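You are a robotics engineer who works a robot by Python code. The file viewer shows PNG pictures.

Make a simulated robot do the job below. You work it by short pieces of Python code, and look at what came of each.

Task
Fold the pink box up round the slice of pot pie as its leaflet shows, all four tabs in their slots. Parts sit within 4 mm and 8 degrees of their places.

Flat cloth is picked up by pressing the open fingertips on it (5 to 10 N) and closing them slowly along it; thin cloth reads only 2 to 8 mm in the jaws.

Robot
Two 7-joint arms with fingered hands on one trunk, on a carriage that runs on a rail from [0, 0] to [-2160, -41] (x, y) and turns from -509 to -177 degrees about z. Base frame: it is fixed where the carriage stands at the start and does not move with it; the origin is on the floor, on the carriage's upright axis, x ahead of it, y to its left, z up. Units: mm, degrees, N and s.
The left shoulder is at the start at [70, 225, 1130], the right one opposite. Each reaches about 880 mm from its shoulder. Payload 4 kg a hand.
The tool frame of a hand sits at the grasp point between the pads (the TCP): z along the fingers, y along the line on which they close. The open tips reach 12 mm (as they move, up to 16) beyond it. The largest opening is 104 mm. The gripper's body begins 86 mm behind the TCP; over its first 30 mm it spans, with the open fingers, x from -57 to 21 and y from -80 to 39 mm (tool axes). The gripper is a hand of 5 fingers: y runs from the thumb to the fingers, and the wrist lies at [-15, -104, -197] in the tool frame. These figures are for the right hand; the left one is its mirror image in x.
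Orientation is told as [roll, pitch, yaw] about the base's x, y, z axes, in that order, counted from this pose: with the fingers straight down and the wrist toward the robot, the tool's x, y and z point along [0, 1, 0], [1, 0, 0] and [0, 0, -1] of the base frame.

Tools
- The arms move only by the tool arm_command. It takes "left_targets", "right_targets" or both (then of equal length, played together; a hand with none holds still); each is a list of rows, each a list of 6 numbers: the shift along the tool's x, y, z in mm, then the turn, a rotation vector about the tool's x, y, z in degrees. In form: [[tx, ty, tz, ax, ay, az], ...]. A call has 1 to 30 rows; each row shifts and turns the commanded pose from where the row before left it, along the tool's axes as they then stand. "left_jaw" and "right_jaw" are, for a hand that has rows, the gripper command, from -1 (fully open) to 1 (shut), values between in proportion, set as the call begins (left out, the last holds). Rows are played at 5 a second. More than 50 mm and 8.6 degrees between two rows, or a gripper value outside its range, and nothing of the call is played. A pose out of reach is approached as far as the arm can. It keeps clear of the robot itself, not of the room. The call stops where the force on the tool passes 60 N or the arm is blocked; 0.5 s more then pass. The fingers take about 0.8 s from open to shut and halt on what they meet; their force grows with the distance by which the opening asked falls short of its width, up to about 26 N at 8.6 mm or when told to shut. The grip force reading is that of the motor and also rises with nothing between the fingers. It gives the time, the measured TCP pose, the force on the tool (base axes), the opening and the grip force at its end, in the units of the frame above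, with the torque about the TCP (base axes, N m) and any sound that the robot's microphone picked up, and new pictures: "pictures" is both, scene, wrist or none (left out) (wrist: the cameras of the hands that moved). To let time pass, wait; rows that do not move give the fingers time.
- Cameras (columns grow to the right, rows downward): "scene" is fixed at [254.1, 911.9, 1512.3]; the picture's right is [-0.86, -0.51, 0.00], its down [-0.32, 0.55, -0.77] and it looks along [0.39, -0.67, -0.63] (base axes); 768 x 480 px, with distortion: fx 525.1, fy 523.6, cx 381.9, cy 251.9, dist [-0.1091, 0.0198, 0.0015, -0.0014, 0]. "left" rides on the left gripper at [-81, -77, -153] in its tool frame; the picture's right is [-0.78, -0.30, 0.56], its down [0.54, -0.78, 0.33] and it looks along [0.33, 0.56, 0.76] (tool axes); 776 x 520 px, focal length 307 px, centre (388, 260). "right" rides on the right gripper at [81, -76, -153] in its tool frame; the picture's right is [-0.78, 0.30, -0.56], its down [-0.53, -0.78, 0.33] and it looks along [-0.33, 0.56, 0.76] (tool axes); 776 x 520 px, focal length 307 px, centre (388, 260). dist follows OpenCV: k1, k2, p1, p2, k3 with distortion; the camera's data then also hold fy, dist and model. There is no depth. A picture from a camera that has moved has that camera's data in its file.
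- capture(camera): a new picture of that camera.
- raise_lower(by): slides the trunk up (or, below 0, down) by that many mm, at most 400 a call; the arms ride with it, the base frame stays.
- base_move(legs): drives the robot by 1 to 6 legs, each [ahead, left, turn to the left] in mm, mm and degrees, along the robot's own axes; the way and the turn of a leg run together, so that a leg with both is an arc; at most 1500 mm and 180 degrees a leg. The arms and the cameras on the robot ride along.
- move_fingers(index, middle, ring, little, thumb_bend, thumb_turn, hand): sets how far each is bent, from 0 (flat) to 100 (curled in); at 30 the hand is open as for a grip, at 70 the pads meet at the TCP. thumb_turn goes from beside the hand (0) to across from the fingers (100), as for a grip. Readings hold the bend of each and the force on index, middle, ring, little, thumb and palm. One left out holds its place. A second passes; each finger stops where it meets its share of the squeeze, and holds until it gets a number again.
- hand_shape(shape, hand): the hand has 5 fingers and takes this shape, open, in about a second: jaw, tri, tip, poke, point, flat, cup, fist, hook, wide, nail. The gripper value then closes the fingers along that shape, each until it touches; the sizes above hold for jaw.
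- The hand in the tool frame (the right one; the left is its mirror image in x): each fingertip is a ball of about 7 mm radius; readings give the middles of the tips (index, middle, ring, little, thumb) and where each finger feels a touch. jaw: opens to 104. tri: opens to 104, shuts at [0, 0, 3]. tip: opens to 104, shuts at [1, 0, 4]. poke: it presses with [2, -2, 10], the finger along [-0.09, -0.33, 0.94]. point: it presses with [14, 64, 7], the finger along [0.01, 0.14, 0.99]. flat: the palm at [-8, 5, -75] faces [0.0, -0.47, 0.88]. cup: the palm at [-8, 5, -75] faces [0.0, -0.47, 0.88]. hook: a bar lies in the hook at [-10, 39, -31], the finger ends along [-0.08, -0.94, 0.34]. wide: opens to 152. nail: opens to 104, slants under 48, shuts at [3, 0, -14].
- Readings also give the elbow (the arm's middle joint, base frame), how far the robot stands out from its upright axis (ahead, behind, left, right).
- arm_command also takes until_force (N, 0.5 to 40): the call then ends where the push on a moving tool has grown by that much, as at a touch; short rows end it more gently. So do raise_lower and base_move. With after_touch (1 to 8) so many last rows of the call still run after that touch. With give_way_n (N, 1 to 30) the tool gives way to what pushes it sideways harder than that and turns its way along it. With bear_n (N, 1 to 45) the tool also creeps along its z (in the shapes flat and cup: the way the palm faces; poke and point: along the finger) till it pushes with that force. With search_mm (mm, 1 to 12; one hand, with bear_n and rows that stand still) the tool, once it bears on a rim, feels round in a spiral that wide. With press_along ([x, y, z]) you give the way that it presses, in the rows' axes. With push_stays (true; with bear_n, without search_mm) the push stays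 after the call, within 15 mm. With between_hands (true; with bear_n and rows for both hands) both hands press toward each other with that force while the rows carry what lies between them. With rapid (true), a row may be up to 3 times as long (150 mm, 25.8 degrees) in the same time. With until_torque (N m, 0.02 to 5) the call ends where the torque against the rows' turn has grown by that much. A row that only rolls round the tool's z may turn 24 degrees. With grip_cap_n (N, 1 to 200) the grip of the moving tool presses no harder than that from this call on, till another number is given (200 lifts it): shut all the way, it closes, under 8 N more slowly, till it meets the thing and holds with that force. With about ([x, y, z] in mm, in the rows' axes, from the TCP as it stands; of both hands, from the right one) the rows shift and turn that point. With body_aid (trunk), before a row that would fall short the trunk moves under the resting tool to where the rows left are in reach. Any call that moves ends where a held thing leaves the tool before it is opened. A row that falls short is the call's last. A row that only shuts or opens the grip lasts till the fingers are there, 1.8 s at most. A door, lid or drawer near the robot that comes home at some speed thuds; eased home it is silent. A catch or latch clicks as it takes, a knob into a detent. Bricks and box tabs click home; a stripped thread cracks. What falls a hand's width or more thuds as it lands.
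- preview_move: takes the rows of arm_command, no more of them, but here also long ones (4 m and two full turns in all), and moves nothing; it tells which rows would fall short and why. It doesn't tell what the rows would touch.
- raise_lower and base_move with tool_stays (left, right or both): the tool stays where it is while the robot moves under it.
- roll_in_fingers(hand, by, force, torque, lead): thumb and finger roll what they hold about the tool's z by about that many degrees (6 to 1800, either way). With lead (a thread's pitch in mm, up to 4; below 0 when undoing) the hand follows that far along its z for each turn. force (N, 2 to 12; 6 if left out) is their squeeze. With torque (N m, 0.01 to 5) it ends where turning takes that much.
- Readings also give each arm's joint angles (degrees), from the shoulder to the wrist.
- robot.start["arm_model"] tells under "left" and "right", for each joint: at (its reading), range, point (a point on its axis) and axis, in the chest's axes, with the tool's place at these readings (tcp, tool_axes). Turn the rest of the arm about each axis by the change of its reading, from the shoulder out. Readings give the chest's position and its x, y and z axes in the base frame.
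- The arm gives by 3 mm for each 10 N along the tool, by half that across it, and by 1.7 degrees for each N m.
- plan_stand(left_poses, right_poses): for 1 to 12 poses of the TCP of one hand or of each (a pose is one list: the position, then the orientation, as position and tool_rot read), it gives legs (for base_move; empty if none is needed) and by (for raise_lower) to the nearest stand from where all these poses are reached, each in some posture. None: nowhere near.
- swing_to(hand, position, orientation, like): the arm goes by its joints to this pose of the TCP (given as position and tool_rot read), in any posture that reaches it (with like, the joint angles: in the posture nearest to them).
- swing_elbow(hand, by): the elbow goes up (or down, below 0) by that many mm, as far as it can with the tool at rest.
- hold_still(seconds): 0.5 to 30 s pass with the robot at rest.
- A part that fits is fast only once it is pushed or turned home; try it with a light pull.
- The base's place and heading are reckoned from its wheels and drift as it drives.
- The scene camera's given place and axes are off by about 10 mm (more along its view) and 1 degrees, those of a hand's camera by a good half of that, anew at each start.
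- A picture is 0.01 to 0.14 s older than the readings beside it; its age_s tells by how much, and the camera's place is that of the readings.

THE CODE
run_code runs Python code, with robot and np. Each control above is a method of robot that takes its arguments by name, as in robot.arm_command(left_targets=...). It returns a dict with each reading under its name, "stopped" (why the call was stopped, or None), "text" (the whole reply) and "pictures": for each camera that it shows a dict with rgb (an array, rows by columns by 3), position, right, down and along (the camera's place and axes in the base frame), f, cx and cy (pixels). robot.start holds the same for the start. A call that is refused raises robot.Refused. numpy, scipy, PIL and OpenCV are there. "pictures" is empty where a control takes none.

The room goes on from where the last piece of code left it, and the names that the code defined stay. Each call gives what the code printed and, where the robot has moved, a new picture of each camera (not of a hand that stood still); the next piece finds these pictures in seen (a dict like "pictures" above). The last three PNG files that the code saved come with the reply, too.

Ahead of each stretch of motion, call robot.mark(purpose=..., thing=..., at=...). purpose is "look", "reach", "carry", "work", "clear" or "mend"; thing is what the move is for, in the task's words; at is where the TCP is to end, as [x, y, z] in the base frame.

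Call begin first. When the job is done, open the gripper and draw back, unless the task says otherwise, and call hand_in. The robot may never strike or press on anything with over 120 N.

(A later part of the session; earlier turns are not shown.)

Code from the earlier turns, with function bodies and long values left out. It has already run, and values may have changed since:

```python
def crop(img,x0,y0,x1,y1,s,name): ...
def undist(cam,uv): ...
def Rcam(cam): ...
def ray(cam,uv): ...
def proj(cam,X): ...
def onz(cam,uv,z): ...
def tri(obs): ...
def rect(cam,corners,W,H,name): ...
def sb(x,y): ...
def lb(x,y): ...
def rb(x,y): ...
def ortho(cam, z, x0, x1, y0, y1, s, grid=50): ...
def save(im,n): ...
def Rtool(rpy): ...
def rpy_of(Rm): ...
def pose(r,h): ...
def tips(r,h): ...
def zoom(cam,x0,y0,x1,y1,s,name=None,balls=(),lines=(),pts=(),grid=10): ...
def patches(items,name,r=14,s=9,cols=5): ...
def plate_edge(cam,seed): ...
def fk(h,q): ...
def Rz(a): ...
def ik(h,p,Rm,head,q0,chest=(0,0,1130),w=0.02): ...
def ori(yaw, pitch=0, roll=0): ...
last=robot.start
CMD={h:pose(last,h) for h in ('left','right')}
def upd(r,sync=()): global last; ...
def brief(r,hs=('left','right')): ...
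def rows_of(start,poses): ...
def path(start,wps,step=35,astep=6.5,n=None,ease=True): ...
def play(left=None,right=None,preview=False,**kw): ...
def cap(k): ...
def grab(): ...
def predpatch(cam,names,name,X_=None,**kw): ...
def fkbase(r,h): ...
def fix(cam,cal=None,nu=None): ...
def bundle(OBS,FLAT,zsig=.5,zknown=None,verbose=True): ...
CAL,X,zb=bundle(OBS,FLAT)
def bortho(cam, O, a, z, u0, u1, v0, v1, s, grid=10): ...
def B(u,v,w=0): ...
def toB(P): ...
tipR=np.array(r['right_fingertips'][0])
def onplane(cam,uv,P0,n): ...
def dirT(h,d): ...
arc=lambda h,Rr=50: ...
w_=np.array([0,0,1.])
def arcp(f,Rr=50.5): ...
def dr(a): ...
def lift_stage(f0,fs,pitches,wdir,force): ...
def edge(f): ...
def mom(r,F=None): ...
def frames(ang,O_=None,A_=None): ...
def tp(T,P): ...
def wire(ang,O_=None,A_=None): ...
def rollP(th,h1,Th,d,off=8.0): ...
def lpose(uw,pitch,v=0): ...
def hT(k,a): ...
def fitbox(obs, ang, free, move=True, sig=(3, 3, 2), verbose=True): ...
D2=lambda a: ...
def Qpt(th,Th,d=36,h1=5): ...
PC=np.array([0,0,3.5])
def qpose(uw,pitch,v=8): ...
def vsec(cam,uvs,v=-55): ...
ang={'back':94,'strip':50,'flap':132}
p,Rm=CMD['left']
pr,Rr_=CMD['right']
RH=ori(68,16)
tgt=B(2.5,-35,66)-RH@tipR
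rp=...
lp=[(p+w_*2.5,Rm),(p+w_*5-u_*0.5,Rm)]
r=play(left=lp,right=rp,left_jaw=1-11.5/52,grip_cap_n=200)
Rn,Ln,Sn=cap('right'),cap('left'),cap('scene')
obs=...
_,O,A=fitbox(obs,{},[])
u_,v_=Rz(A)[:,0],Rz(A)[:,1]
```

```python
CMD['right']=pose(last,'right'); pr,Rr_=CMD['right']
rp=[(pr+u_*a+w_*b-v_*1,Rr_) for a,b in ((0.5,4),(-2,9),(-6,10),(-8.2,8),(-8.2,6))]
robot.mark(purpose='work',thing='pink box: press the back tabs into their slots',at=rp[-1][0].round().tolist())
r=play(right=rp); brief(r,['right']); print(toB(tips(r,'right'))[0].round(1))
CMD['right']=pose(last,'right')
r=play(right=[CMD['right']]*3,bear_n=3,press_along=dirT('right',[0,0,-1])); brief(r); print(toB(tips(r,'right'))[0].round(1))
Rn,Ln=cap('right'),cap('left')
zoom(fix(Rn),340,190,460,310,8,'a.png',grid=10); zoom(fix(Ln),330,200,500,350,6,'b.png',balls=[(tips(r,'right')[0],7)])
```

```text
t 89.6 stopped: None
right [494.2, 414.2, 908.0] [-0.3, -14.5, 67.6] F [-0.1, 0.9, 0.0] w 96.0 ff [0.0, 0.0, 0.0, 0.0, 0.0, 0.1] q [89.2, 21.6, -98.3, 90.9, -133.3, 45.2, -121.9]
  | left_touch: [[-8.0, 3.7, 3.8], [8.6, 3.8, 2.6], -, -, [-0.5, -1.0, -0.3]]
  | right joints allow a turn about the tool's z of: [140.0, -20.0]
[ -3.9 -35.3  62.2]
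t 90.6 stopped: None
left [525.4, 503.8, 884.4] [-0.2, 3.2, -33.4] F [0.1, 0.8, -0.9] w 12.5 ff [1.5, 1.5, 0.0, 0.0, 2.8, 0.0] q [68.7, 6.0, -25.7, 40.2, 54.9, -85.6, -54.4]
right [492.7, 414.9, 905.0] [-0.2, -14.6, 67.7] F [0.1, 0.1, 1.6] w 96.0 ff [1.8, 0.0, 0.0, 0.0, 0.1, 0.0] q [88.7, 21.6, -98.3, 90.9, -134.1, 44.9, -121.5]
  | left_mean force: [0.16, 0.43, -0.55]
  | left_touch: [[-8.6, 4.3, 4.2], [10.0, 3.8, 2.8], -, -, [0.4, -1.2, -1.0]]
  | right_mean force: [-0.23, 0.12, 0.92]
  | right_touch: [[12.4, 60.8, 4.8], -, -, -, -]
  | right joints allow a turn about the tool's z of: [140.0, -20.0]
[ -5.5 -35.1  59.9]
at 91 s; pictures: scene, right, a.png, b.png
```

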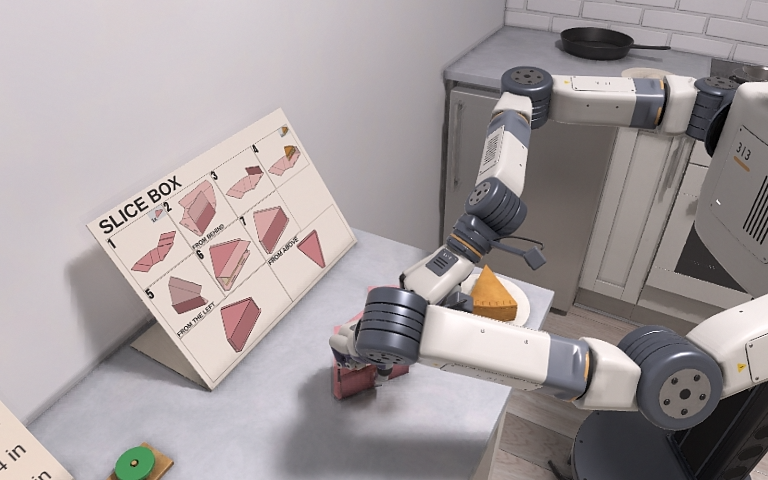

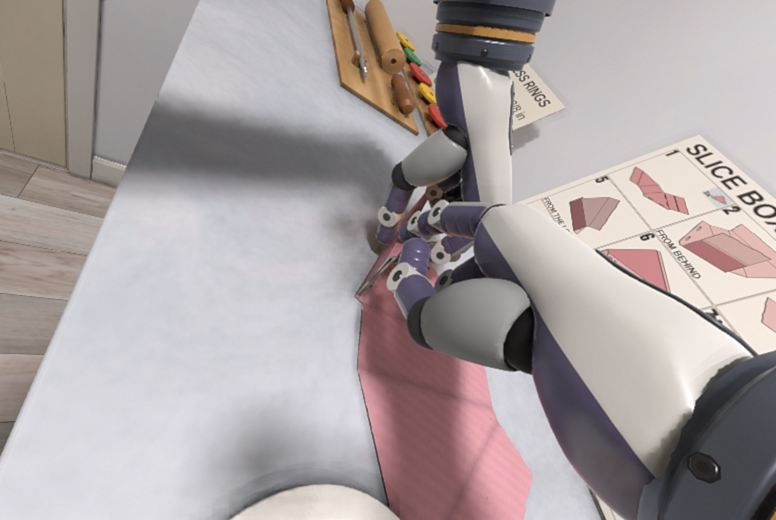

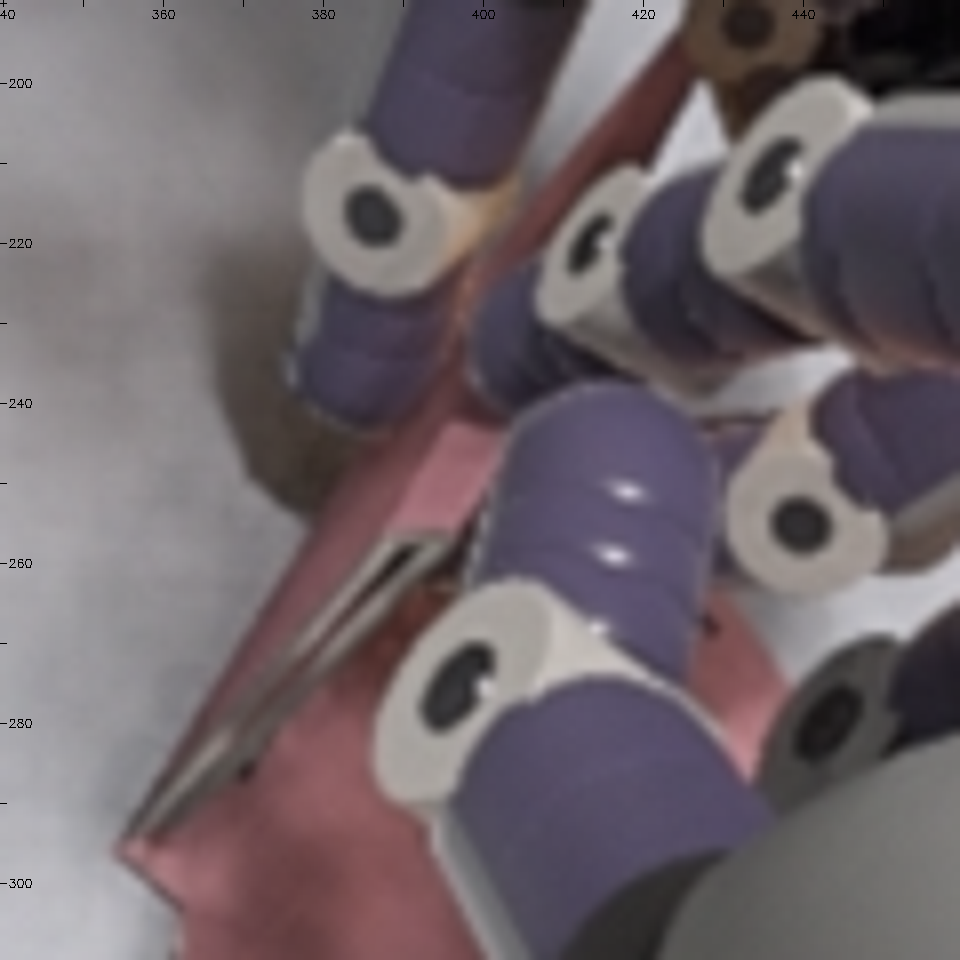

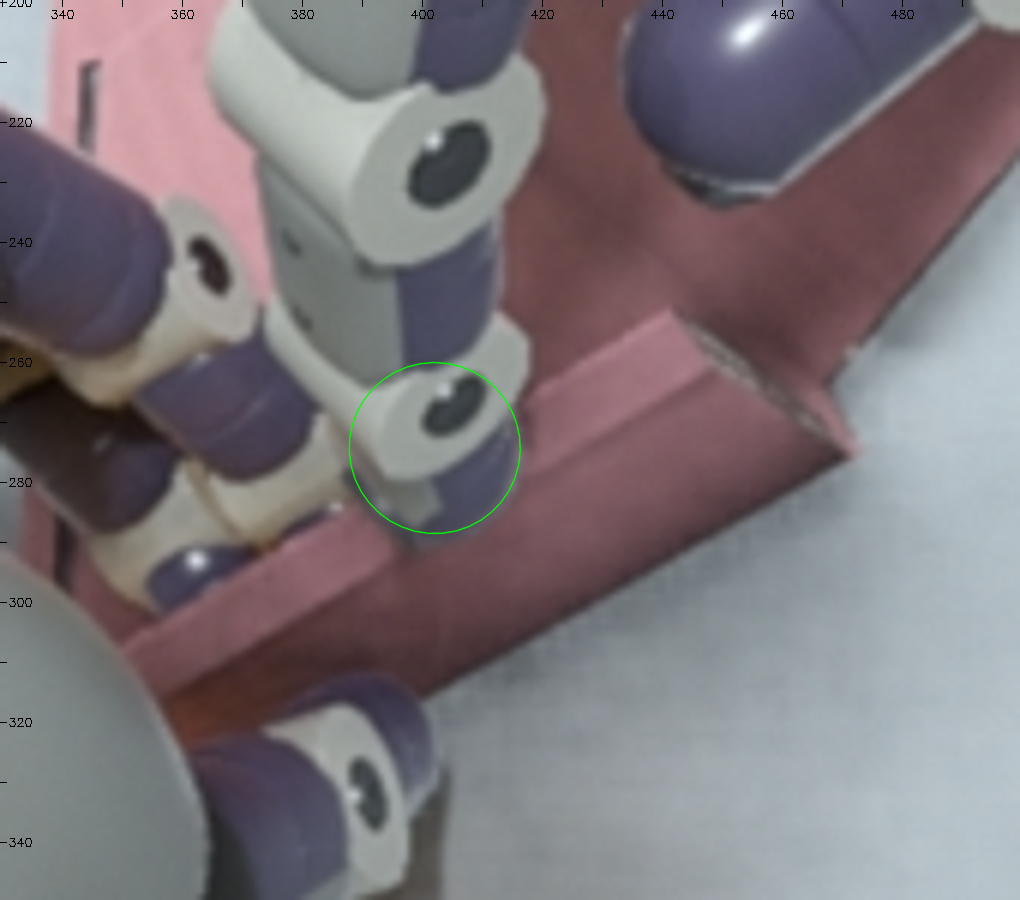

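```python
pr,Rr_=CMD['right']; pl,Rl=CMD['left']
ks=(0.25,0.5,0.8,1,1)
r=play(right=[(pr+(u_*7.5-w_*3.5)*k,Rr_) for k in ks],left=[(pl+(u_*4-w_*1)*k,Rl) for k in ks],left_jaw=1-14.6/52); brief(r); print(toB(tips(r,'right'))[0].round(1),toB(tips(r,'left'))[[0,1,4]].round(1))
Rn,Ln=cap('right'),cap('left')
zoom(fix(Rn),340,190,460,310,8,'a.png',grid=10); zoom(fix(Ln),330,200,500,350,6,'b.png',balls=[(tips(r,'right')[0],7)])
```

```text
t 92.0 stopped: None
left [527.7, 500.8, 885.3] [-0.2, 3.2, -33.4] F [0.3, 0.4, 0.5] w 14.3 ff [0.8, 0.5, 0.0, 0.0, 1.4, 0.1] q [69.1, 5.4, -25.8, 39.2, 54.8, -85.1, -54.6]
right [499.9, 410.4, 903.1] [-0.2, -14.9, 67.8] F [-0.1, 0.0, 4.1] w 0.0 ff [3.4, 0.0, 0.0, 0.0, 0.1, 0.0] q [88.4, 22.6, -98.4, 91.1, -134.3, 44.0, -121.9]
  | left_touch: [[-7.7, 4.4, 2.2], [10.4, 5.5, 3.0], -, -, [-0.1, -1.2, 1.2]]
  | right_touch: [[12.4, 63.1, 2.9], -, -, -, -]
  | left joints allow a turn about the tool's z of: [10.0, -140.0]
  | right joints allow a turn about the tool's z of: [140.0, -20.0]
[  2.8 -33.8  58.9] [[12.9 -9.  21. ]
 [12.9  9.2 21.6]
 [-7.  -0.9 24.3]]
at 92 s; pictures: scene, right, left, a.png, b.png
```

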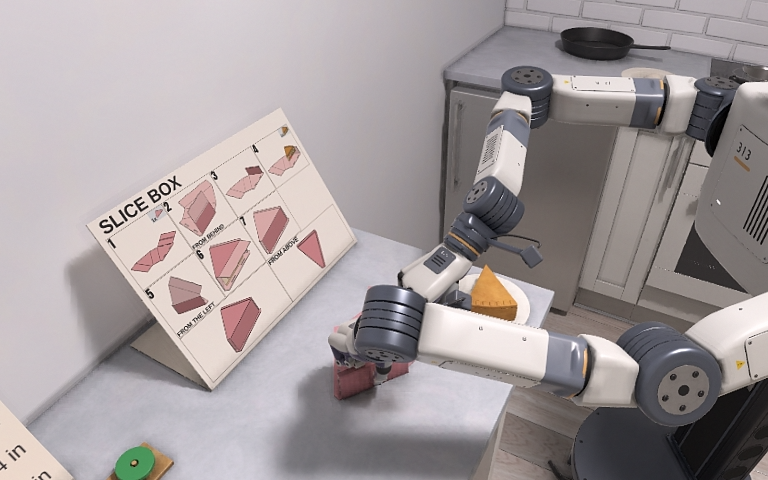

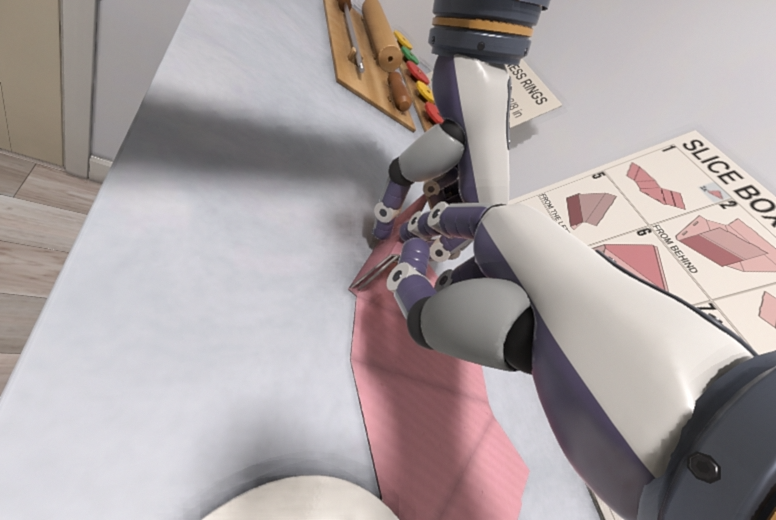

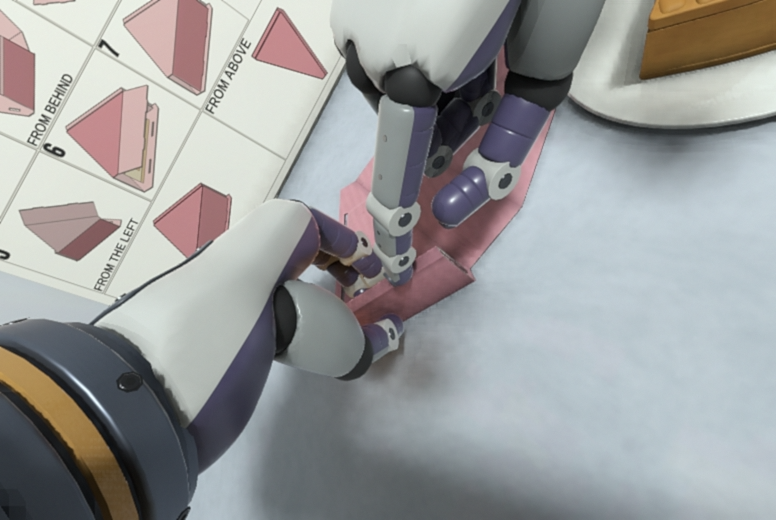

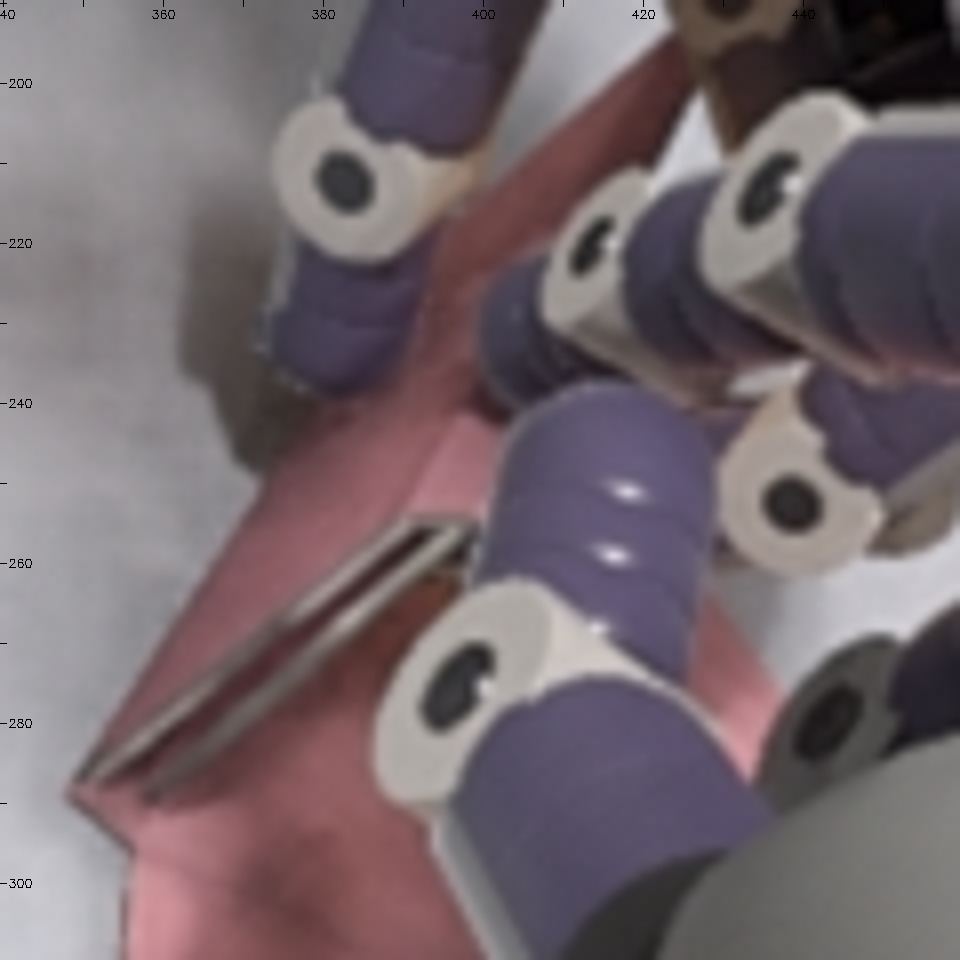

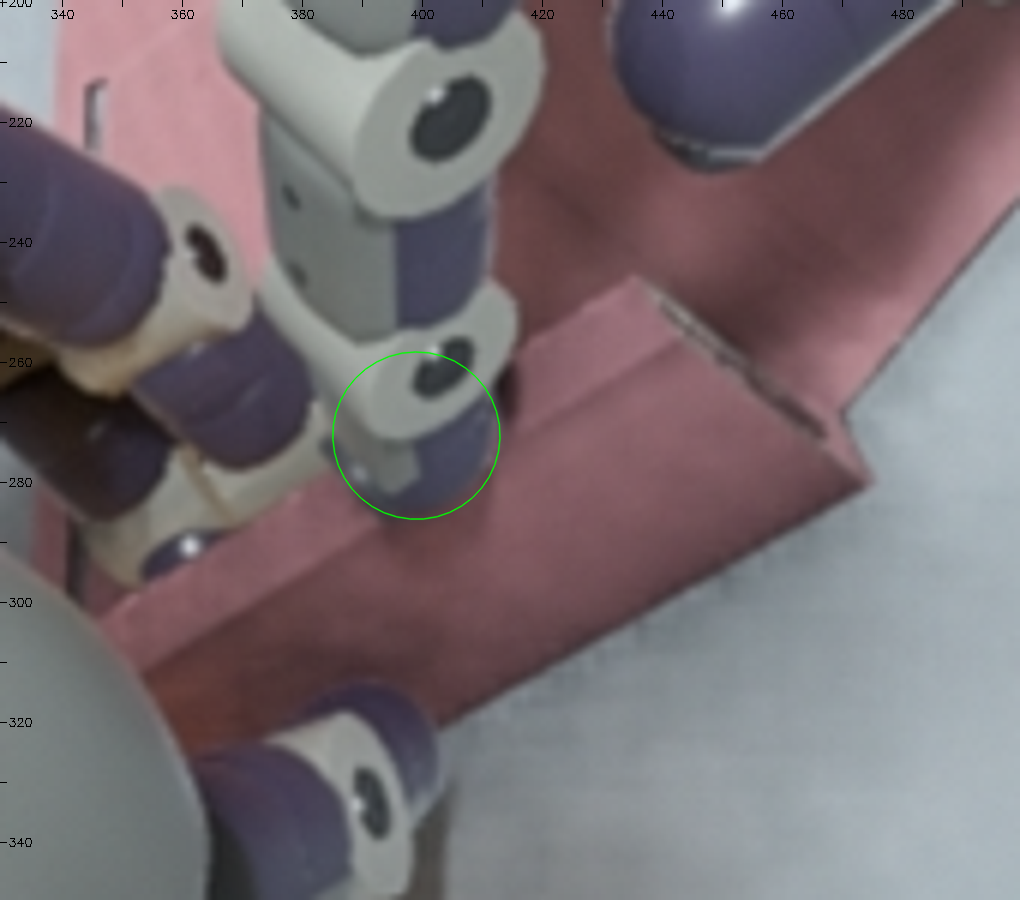

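```python
print(vsec(Rn,[[398.5,255.5],[390,254.5],[348,289],[359,290],[356.5,288.5],[356.3,296]]))
CMD['right']=pose(last,'right')
r=play(right=[CMD['right']]*8,bear_n=16,press_along=dirT('right',[0,0,-1])); brief(r); print(toB(tips(r,'right'))[0].round(1),toB(tips(r,'left'))[[0,1,4]].round(1))
Rn,Ln=cap('right'),cap('left')
zoom(fix(Rn),340,190,460,310,8,'a.png',grid=10); zoom(fix(Ln),330,200,500,350,6,'b.png',balls=[(tips(r,'right')[0],7)])
```

```text
[[  6.3 -55.   51.3]
 [  2.  -55.   47.3]
 [  1.  -55.   -3.4]
 [  7.1 -55.    3.4]
 [  4.9 -55.    2.9]
 [  9.4 -55.   -3.4]]
t 94.2 stopped: None
left [527.8, 501.1, 885.3] [-0.2, 3.1, -33.3] F [0.5, -0.6, 0.1] w 12.9 ff [1.6, 0.0, 0.0, 0.0, 1.0, 0.1] q [69.1, 5.4, -25.8, 39.2, 54.8, -85.1, -54.6]
right [499.4, 410.4, 873.9] [-0.3, -14.8, 68.0] F [-0.7, -0.3, 0.3] w 0.0 ff [1.2, 0.1, 0.1, 0.0, 0.0, 0.0] q [85.4, 22.2, -99.2, 89.9, -138.0, 42.4, -120.6]
  | left_mean force: [0.74, -0.53, -0.11]
  | left_touch: [[-9.0, 5.9, 2.9], -, -, -, [2.2, -1.9, 1.5]]
  | right_mean force: [-1.13, 0.66, 1.51]
  | right_touch: [[8.0, 62.0, 0.9], -, -, -, -]
  | right joints allow a turn about the tool's z of: [140.0, -20.0]
[  2.3 -36.2  28.7] [[12.8 -8.6 21.1]
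 [11.8  9.5 21.9]
 [-7.3 -0.6 24.3]]
at 94 s; pictures: scene, right, a.png, b.png
```

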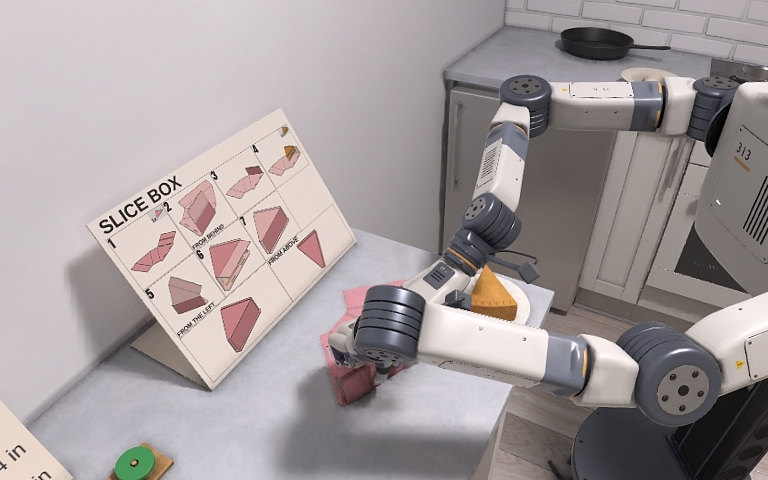

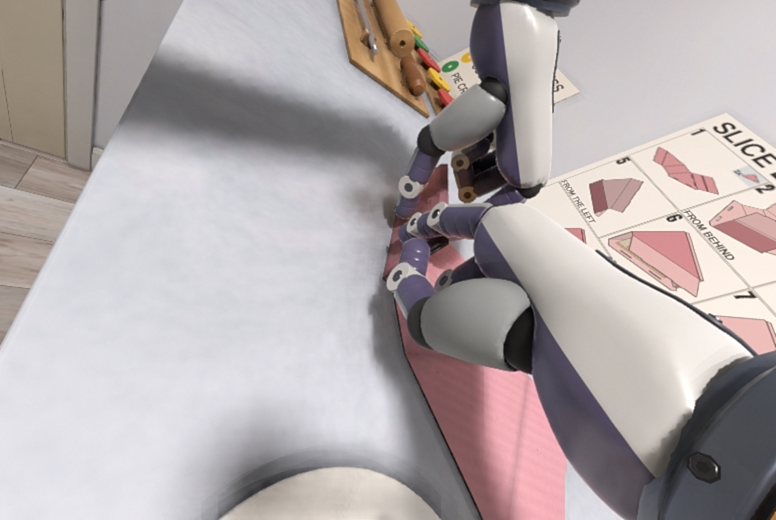

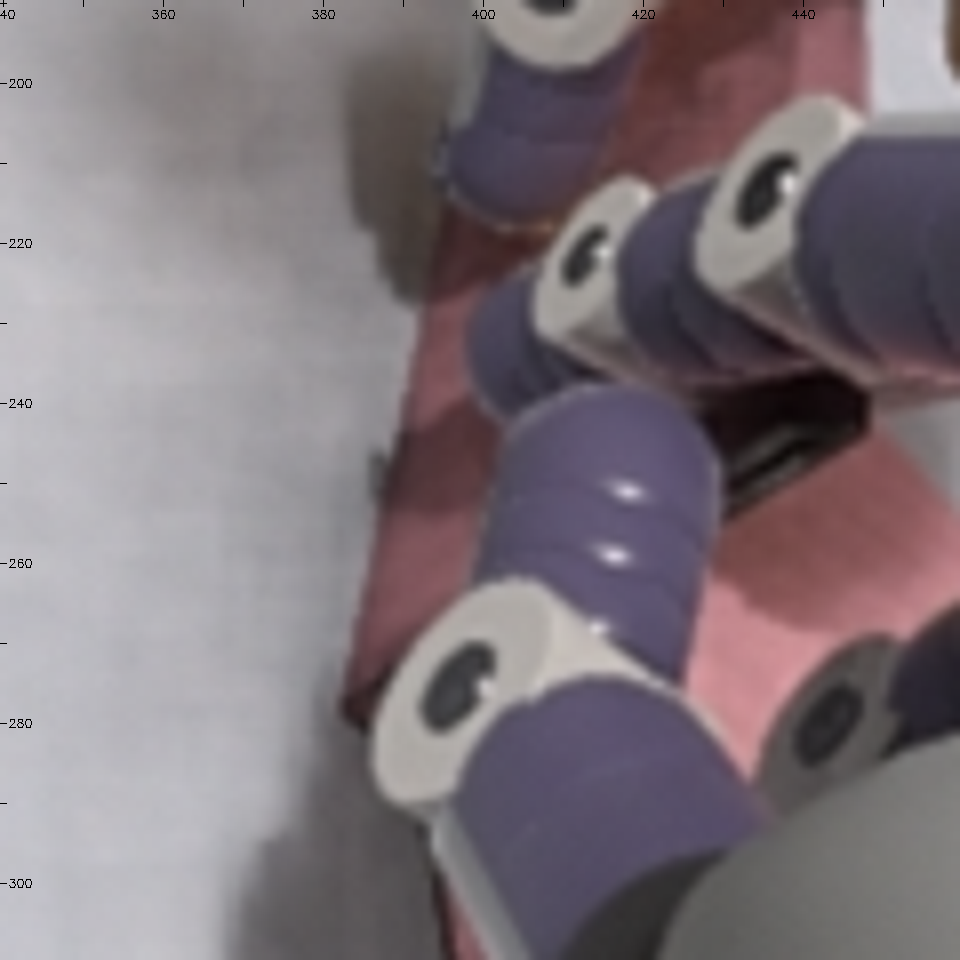

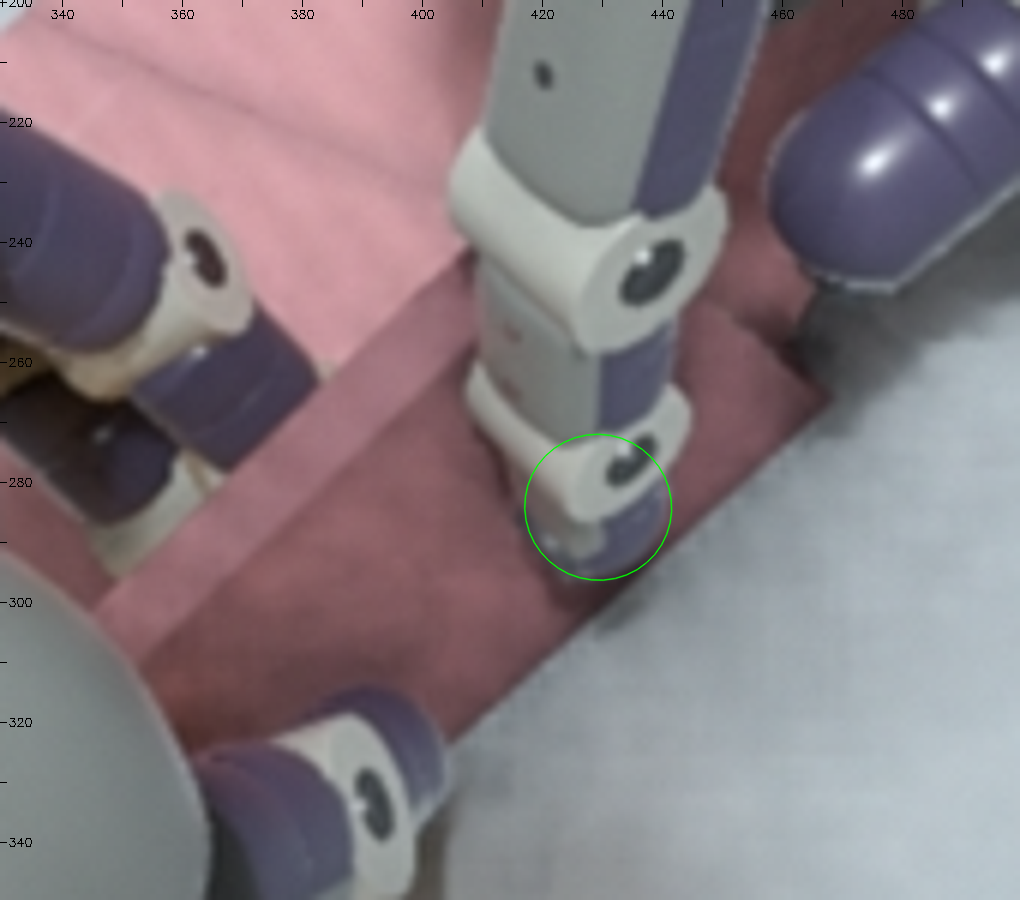

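```python
print([l for l in last['text'].split('\n') if not l.startswith(('left_','right_'))])
g=grab(); Sn=g['scene']
zoom(fix(Sn),300,260,480,420,6,'a.png',grid=10)
zoom(fix(Rn),360,130,600,520,3,'b.png',grid=20)
zoom(fix(Ln),280,60,600,400,3.5,'c.png',grid=20)
```

```text
['time_s: 94.2', "right joints allow a turn about the tool's z of: [140.0, -20.0]", 'trunk travel left (down, up): [-624.0, 316.0]', 'robot x, y, heading: [0.9, -0.2, 35.6]', 'stands out: [790.0, 2032.0, 1454.0, 404.0]', 'chest position: [-0.5, -0.3, 1128.1]', 'chest axes: [[0.8127, 0.5827, 0.0002], [-0.5827, 0.8127, -0.0001], [-0.0002, -0.0001, 1.0]]']
at 94 s; pictures: a.png, b.png, c.png
```

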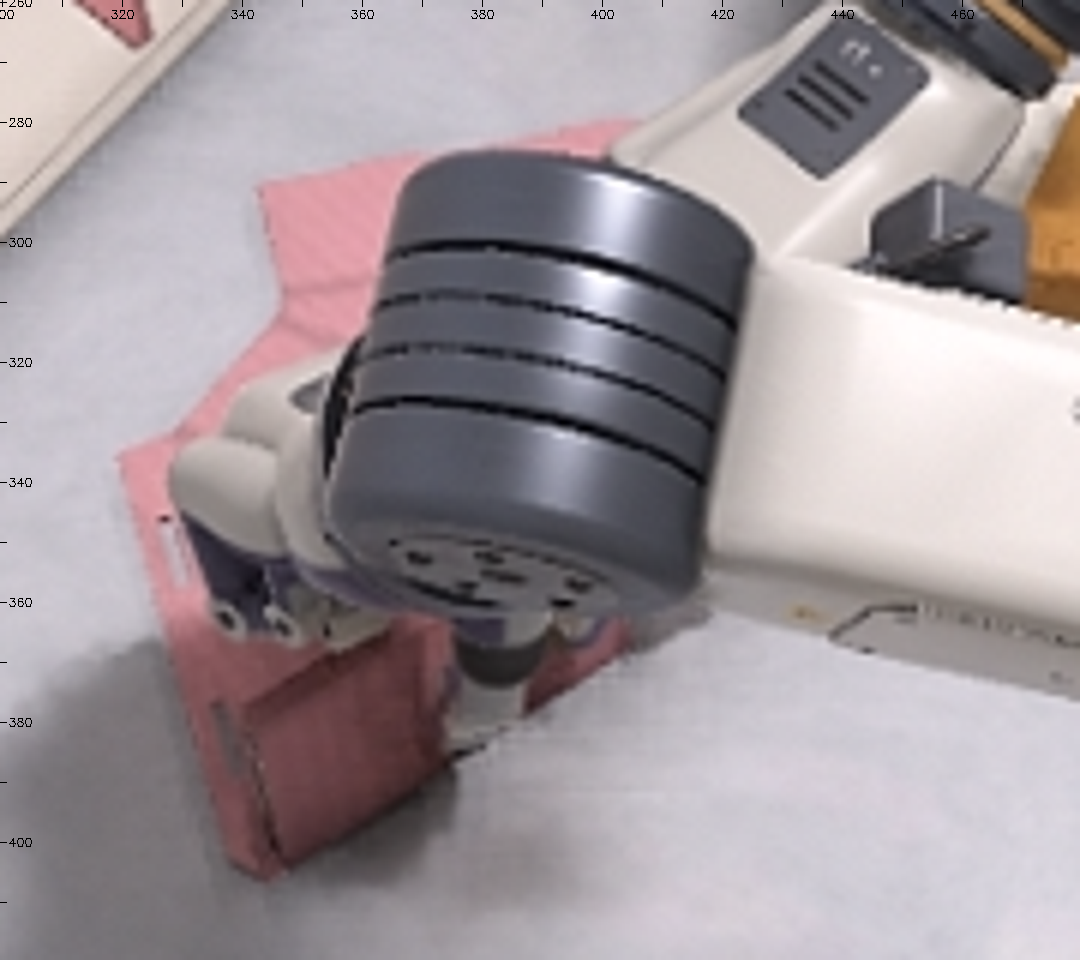

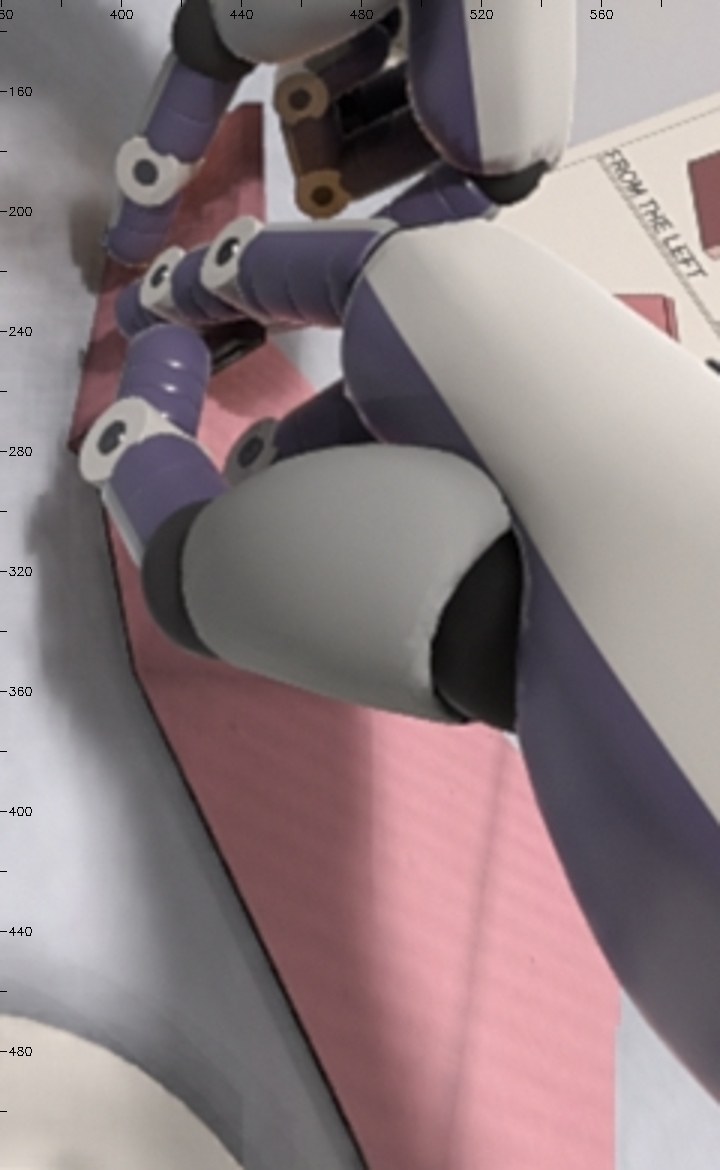

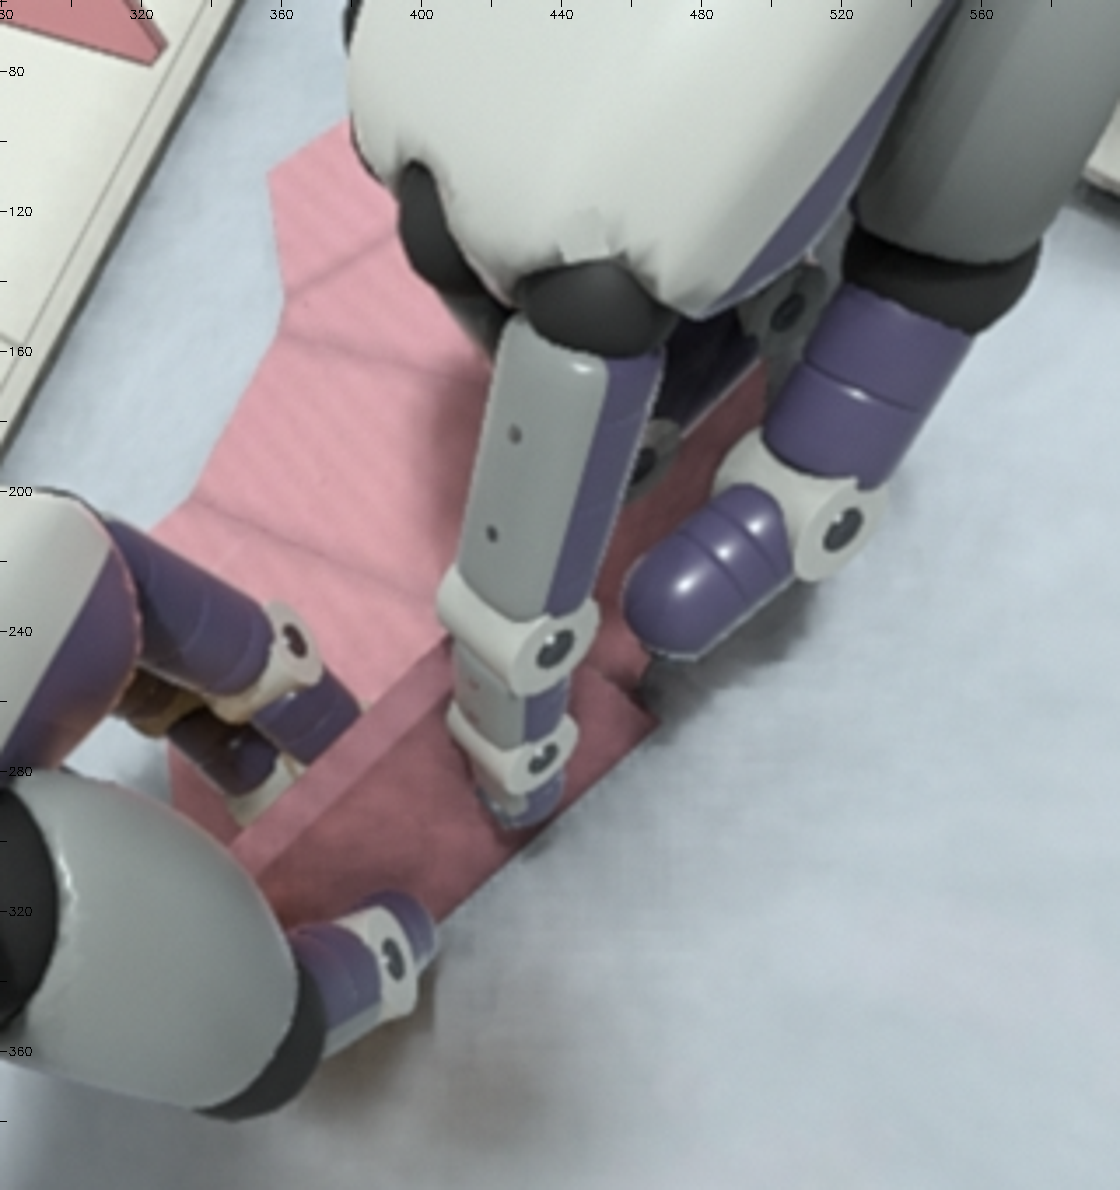

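```python
obs=[(Sn,[342.5,290.5],'wallR',(207,-80.5)),(Sn,[319,335.7],'floor',(141,12.5)),(Sn,[338,402.5],'floor',(11.5,63.5)),(Sn,[344.5,406],'floor',(0,59.5)),(Ln,[356,109.5],'wallR',(207,-80.5)),(Ln,[334,202],'floor',(137.5,-5.5)),(Ln,[361,146],'wallR',(163,-59.5)),(Rn,[405,353],'wallL',(26.5,-102.1)),(Ln,[467.5,265.8],'floor',(0,-55.5,-1))]
_,O,A=fitbox(obs,{},[],sig=(10,10,15)); u_,v_=Rz(A)[:,0],Rz(A)[:,1]
for n,a,b in (('ridge far',(Rn,[447,163.5]),(Sn,[340,377])),('H1 far',(Rn,[438.5,163.7]),(Sn,[341,380]))):
    Xx,e=tri([(fix(a[0]),a[1]),(fix(b[0]),b[1])]); print(n,toB(Xx).round(1),e)
print(vsec(Rn,[[447,163.5],[438.5,163.7]],55), vsec(Rn,[[447.8,242],[382.5,278.5]],-55))
pl,Rl=pose(last,'left')
for n,uv in (('ring DIP',[459.5,162]),('ring PIP',[467,194])):
    for x in (16,18):
        Q=onplane(fix(Rn),[uv],pl+Rl@[x,0,0],Rl[:,0]); print(n,((Q-pl)@Rl).round(1),toB(Q).round(1))
print(last['left_fingertips'],last['left_bend'],toB(tips(last,'left')).round(1))
ang={'back':97,'strip':50,'flap':130}
zoom(fix(Sn),300,260,480,420,6,'a.png',lines=wire(ang)); zoom(fix(Rn),360,130,500,300,6,'b.png',lines=wire(ang))
```

```text
{} [525.7 500.9 860.8] -21.28 res [[-0.6, -0.1], [-0.4, -0.1], [-0.5, 0.2], [-0.3, 0.4], [0.1, -0.1], [-0.2, 0.2], [0.1, -0.6], [-0.2, 0.9], [0.3, 0.5]]
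ridge far [10.3 54.1 53.6] [[0.4, 0.1], [0.1, 0.2]]
H1 far [ 6.4 54.7 49.2] [[2.0, 0.3], [0.6, 1.1]]
[[10.3 55.  53.1]
 [ 5.  55.  48.1]] [[  9.  -55.   54.2]
 [  0.5 -55.   -0.5]]
ring DIP [[ 16.   -4.6 -47.6]] [[ 3.3 17.2 72.3]]
ring DIP [[ 18.   -4.2 -47.1]] [[ 4.  19.1 71.7]]
ring PIP [[ 16.   18.2 -36.2]] [[24.9 12.5 59.7]]
ring PIP [[ 18.   18.7 -35.6]] [[25.8 14.4 59. ]]
[[-8.2, 11.3, 2.9], [9.9, 10.5, 2.0], [24.8, -3.6, -66.0], [37.0, -5.1, -69.9], [0.1, -8.9, 0.7]] [68.0, 68.0, 100.0, 100.0, 66.0, 100.0] [[11.  -9.4 21.1]
 [14.1  8.5 21.9]
 [ 7.1 25.5 90.5]
 [ 8.3 37.7 94.5]
 [-6.8  2.9 24.3]]
at 94 s; pictures: a.png, b.png
```

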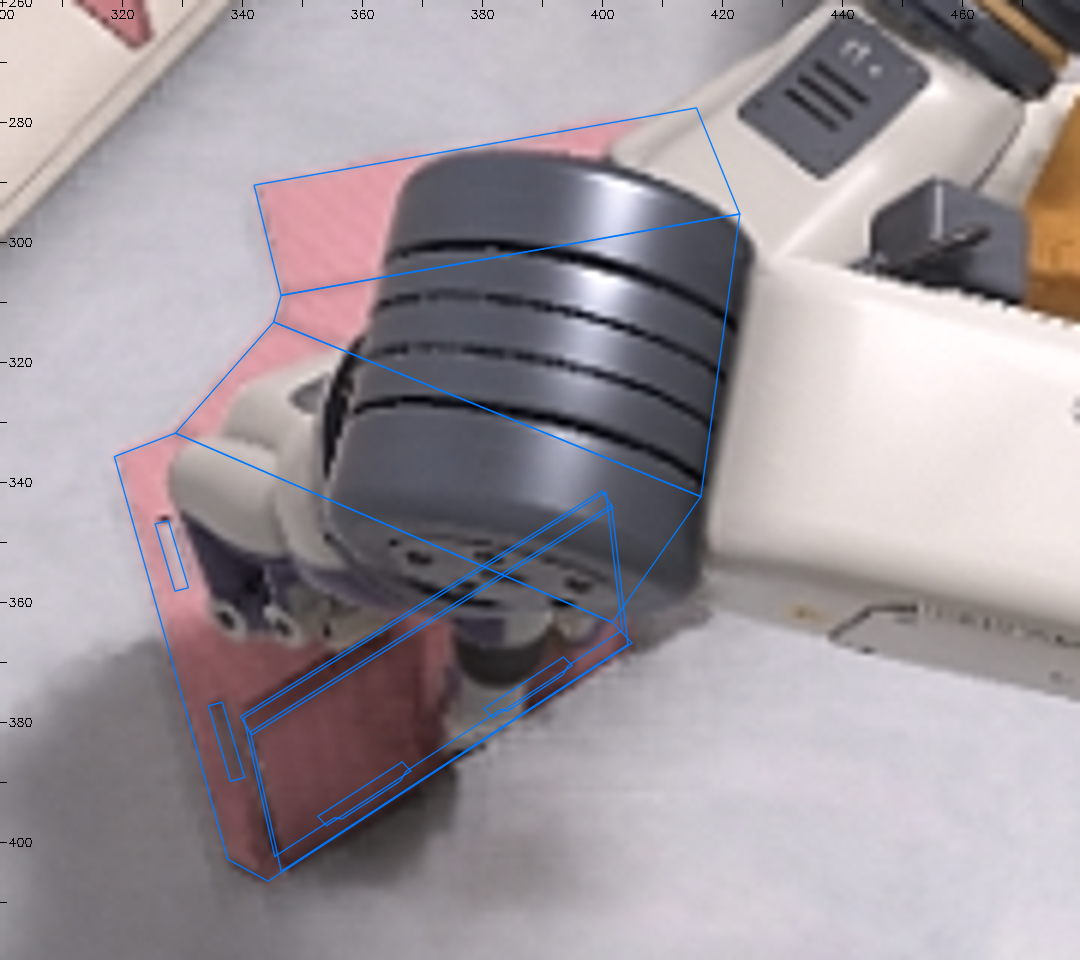

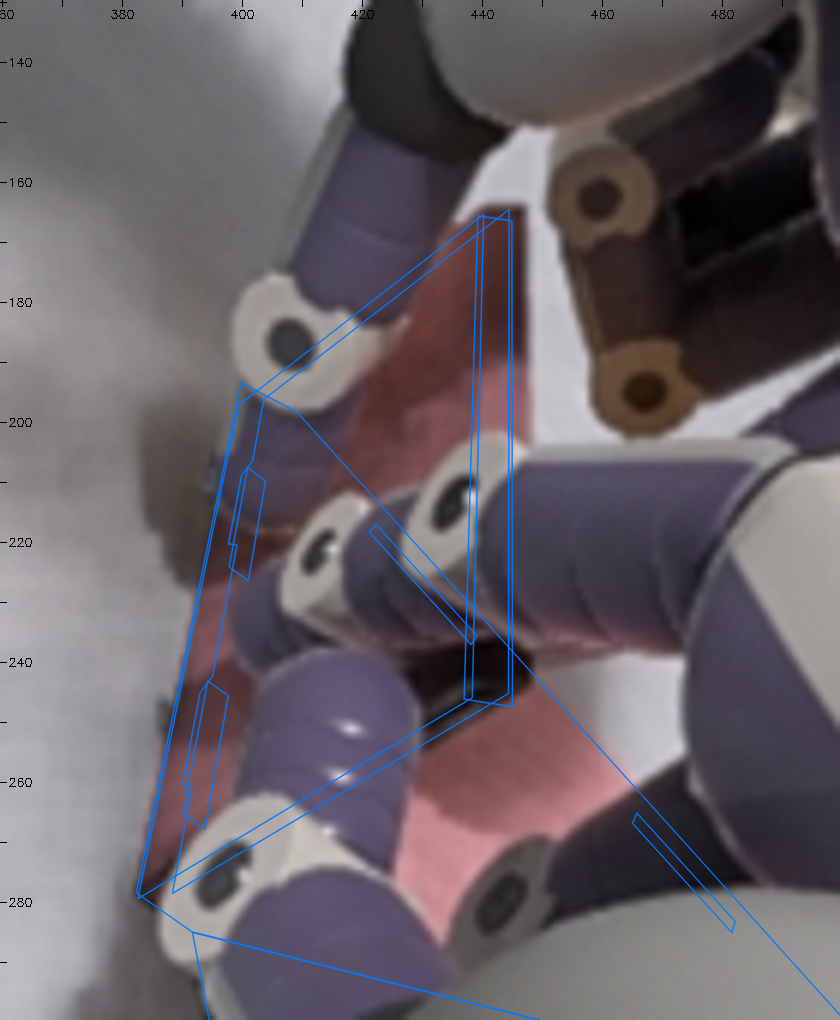

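```python
CMD['right']=pose(last,'right'); pr,Rr_=CMD['right']; pl,Rl=CMD['left']
print(toB(tips(last,'right')).round(1))
RH=ori(68,14)
rp=path(CMD['right'],[(pr-u_*4+w_*14,Rr_),(pr-u_*4+w_*44-v_*4,Rr_),(B(35,-38,78)-RH@tipR,RH),(B(78,-12,40)-RH@tipR,RH),(B(84,-3,13)-RH@tipR,RH)],n=13)
Rl2=Rz(10)@Rl; c=pl+Rl@PC
lp=path(CMD['left'],[(c-Rl2@PC,Rl2)],n=4)
_=play(left=lp,right=rp,preview=True)
robot.mark(purpose='mend',thing='pink box: hold the floor',at=rp[-1][0].round().tolist())
r=play(left=lp,right=rp); brief(r); print(toB(tips(r,'right'))[0].round(1))
CMD['right']=pose(last,'right')
r=play(right=[CMD['right']]*5,bear_n=7,press_along=dirT('right',[0,0,-1]),push_stays=True); brief(r); print(toB(tips(r,'right'))[0].round(1))
Rn,Ln,Sn=cap('right'),cap('left'),cap('scene')
zoom(fix(Rn),200,20,460,320,4,'a.png',grid=10); zoom(fix(Ln),330,160,560,360,5,'b.png')
```

```text
[[  -5.3  -34.    28.7]
 [  16.9 -115.5   67.3]
 [  32.  -120.3   71.6]
 [  44.9 -121.2   76. ]
 [  -9.7  -70.7   47.7]]
every row is in reach
left fingertips at the last pose, as now bent (base frame): [[535.0, 489.0, 880.0], [542.0, 505.0, 881.0], [538.0, 524.0, 950.0], [542.0, 535.0, 954.0], [520.0, 504.0, 883.0]]
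right fingertips at the last pose, as now bent (base frame): [[604.0, 467.0, 873.0], [594.0, 383.0, 913.0], [607.0, 374.0, 917.0], [618.0, 368.0, 921.0], [586.0, 435.0, 892.0]]
t 97.3 stopped: None
left [527.8, 500.3, 883.6] [-0.3, 3.2, -23.4] F [0.0, 0.4, -0.9] w 14.6 ff [0.4, 0.9, 0.0, 0.0, 1.5, 0.0] q [65.1, 6.9, -25.8, 48.2, 50.8, -83.4, -41.8]
right [592.8, 406.8, 857.8] [-0.3, -13.8, 67.9] F [-0.8, 0.3, 0.1] w 0.0 ff [0.1, 0.0, 0.1, 0.0, 0.0, 0.1] q [85.3, 22.3, -100.9, 73.2, -120.6, 30.9, -141.5]
  | left_touch: [[-7.0, 4.3, 4.2], [10.3, 5.2, 4.4], -, -, [0.4, -1.3, -1.5]]
  | left joints allow a turn about the tool's z of: [20.0, -130.0]
  | right joints allow a turn about the tool's z of: [120.0, 0.0]
[83.1 -3.1 11.6]
t 98.7 stopped: None
left [527.3, 500.1, 884.0] [-0.2, 3.2, -23.4] F [-0.1, 1.0, -0.2] w 12.6 ff [0.3, 1.2, 0.1, 0.0, 1.7, 0.0] q [65.1, 6.9, -25.8, 48.1, 50.8, -83.4, -41.8]
right [593.1, 407.1, 850.5] [-0.2, -14.5, 67.9] F [-0.5, -0.5, 5.1] w 0.0 ff [4.9, 0.0, 0.0, 0.1, 0.1, 0.1] q [84.2, 22.3, -100.8, 72.7, -122.3, 29.7, -140.6]
  | left_mean force: [-0.16, 0.23, -0.44]
  | left_touch: [-, [9.4, 4.4, 3.2], -, -, [0.3, -1.6, 0.1]]
  | right_mean force: [-0.61, -0.83, 2.71]
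  | right_touch: [[13.6, 62.5, 3.2], -, -, -, -]
  | right joints allow a turn about the tool's z of: [120.0, 0.0]
[84.2 -1.1  5.6]
at 99 s; pictures: scene, right, left, a.png, b.png
```

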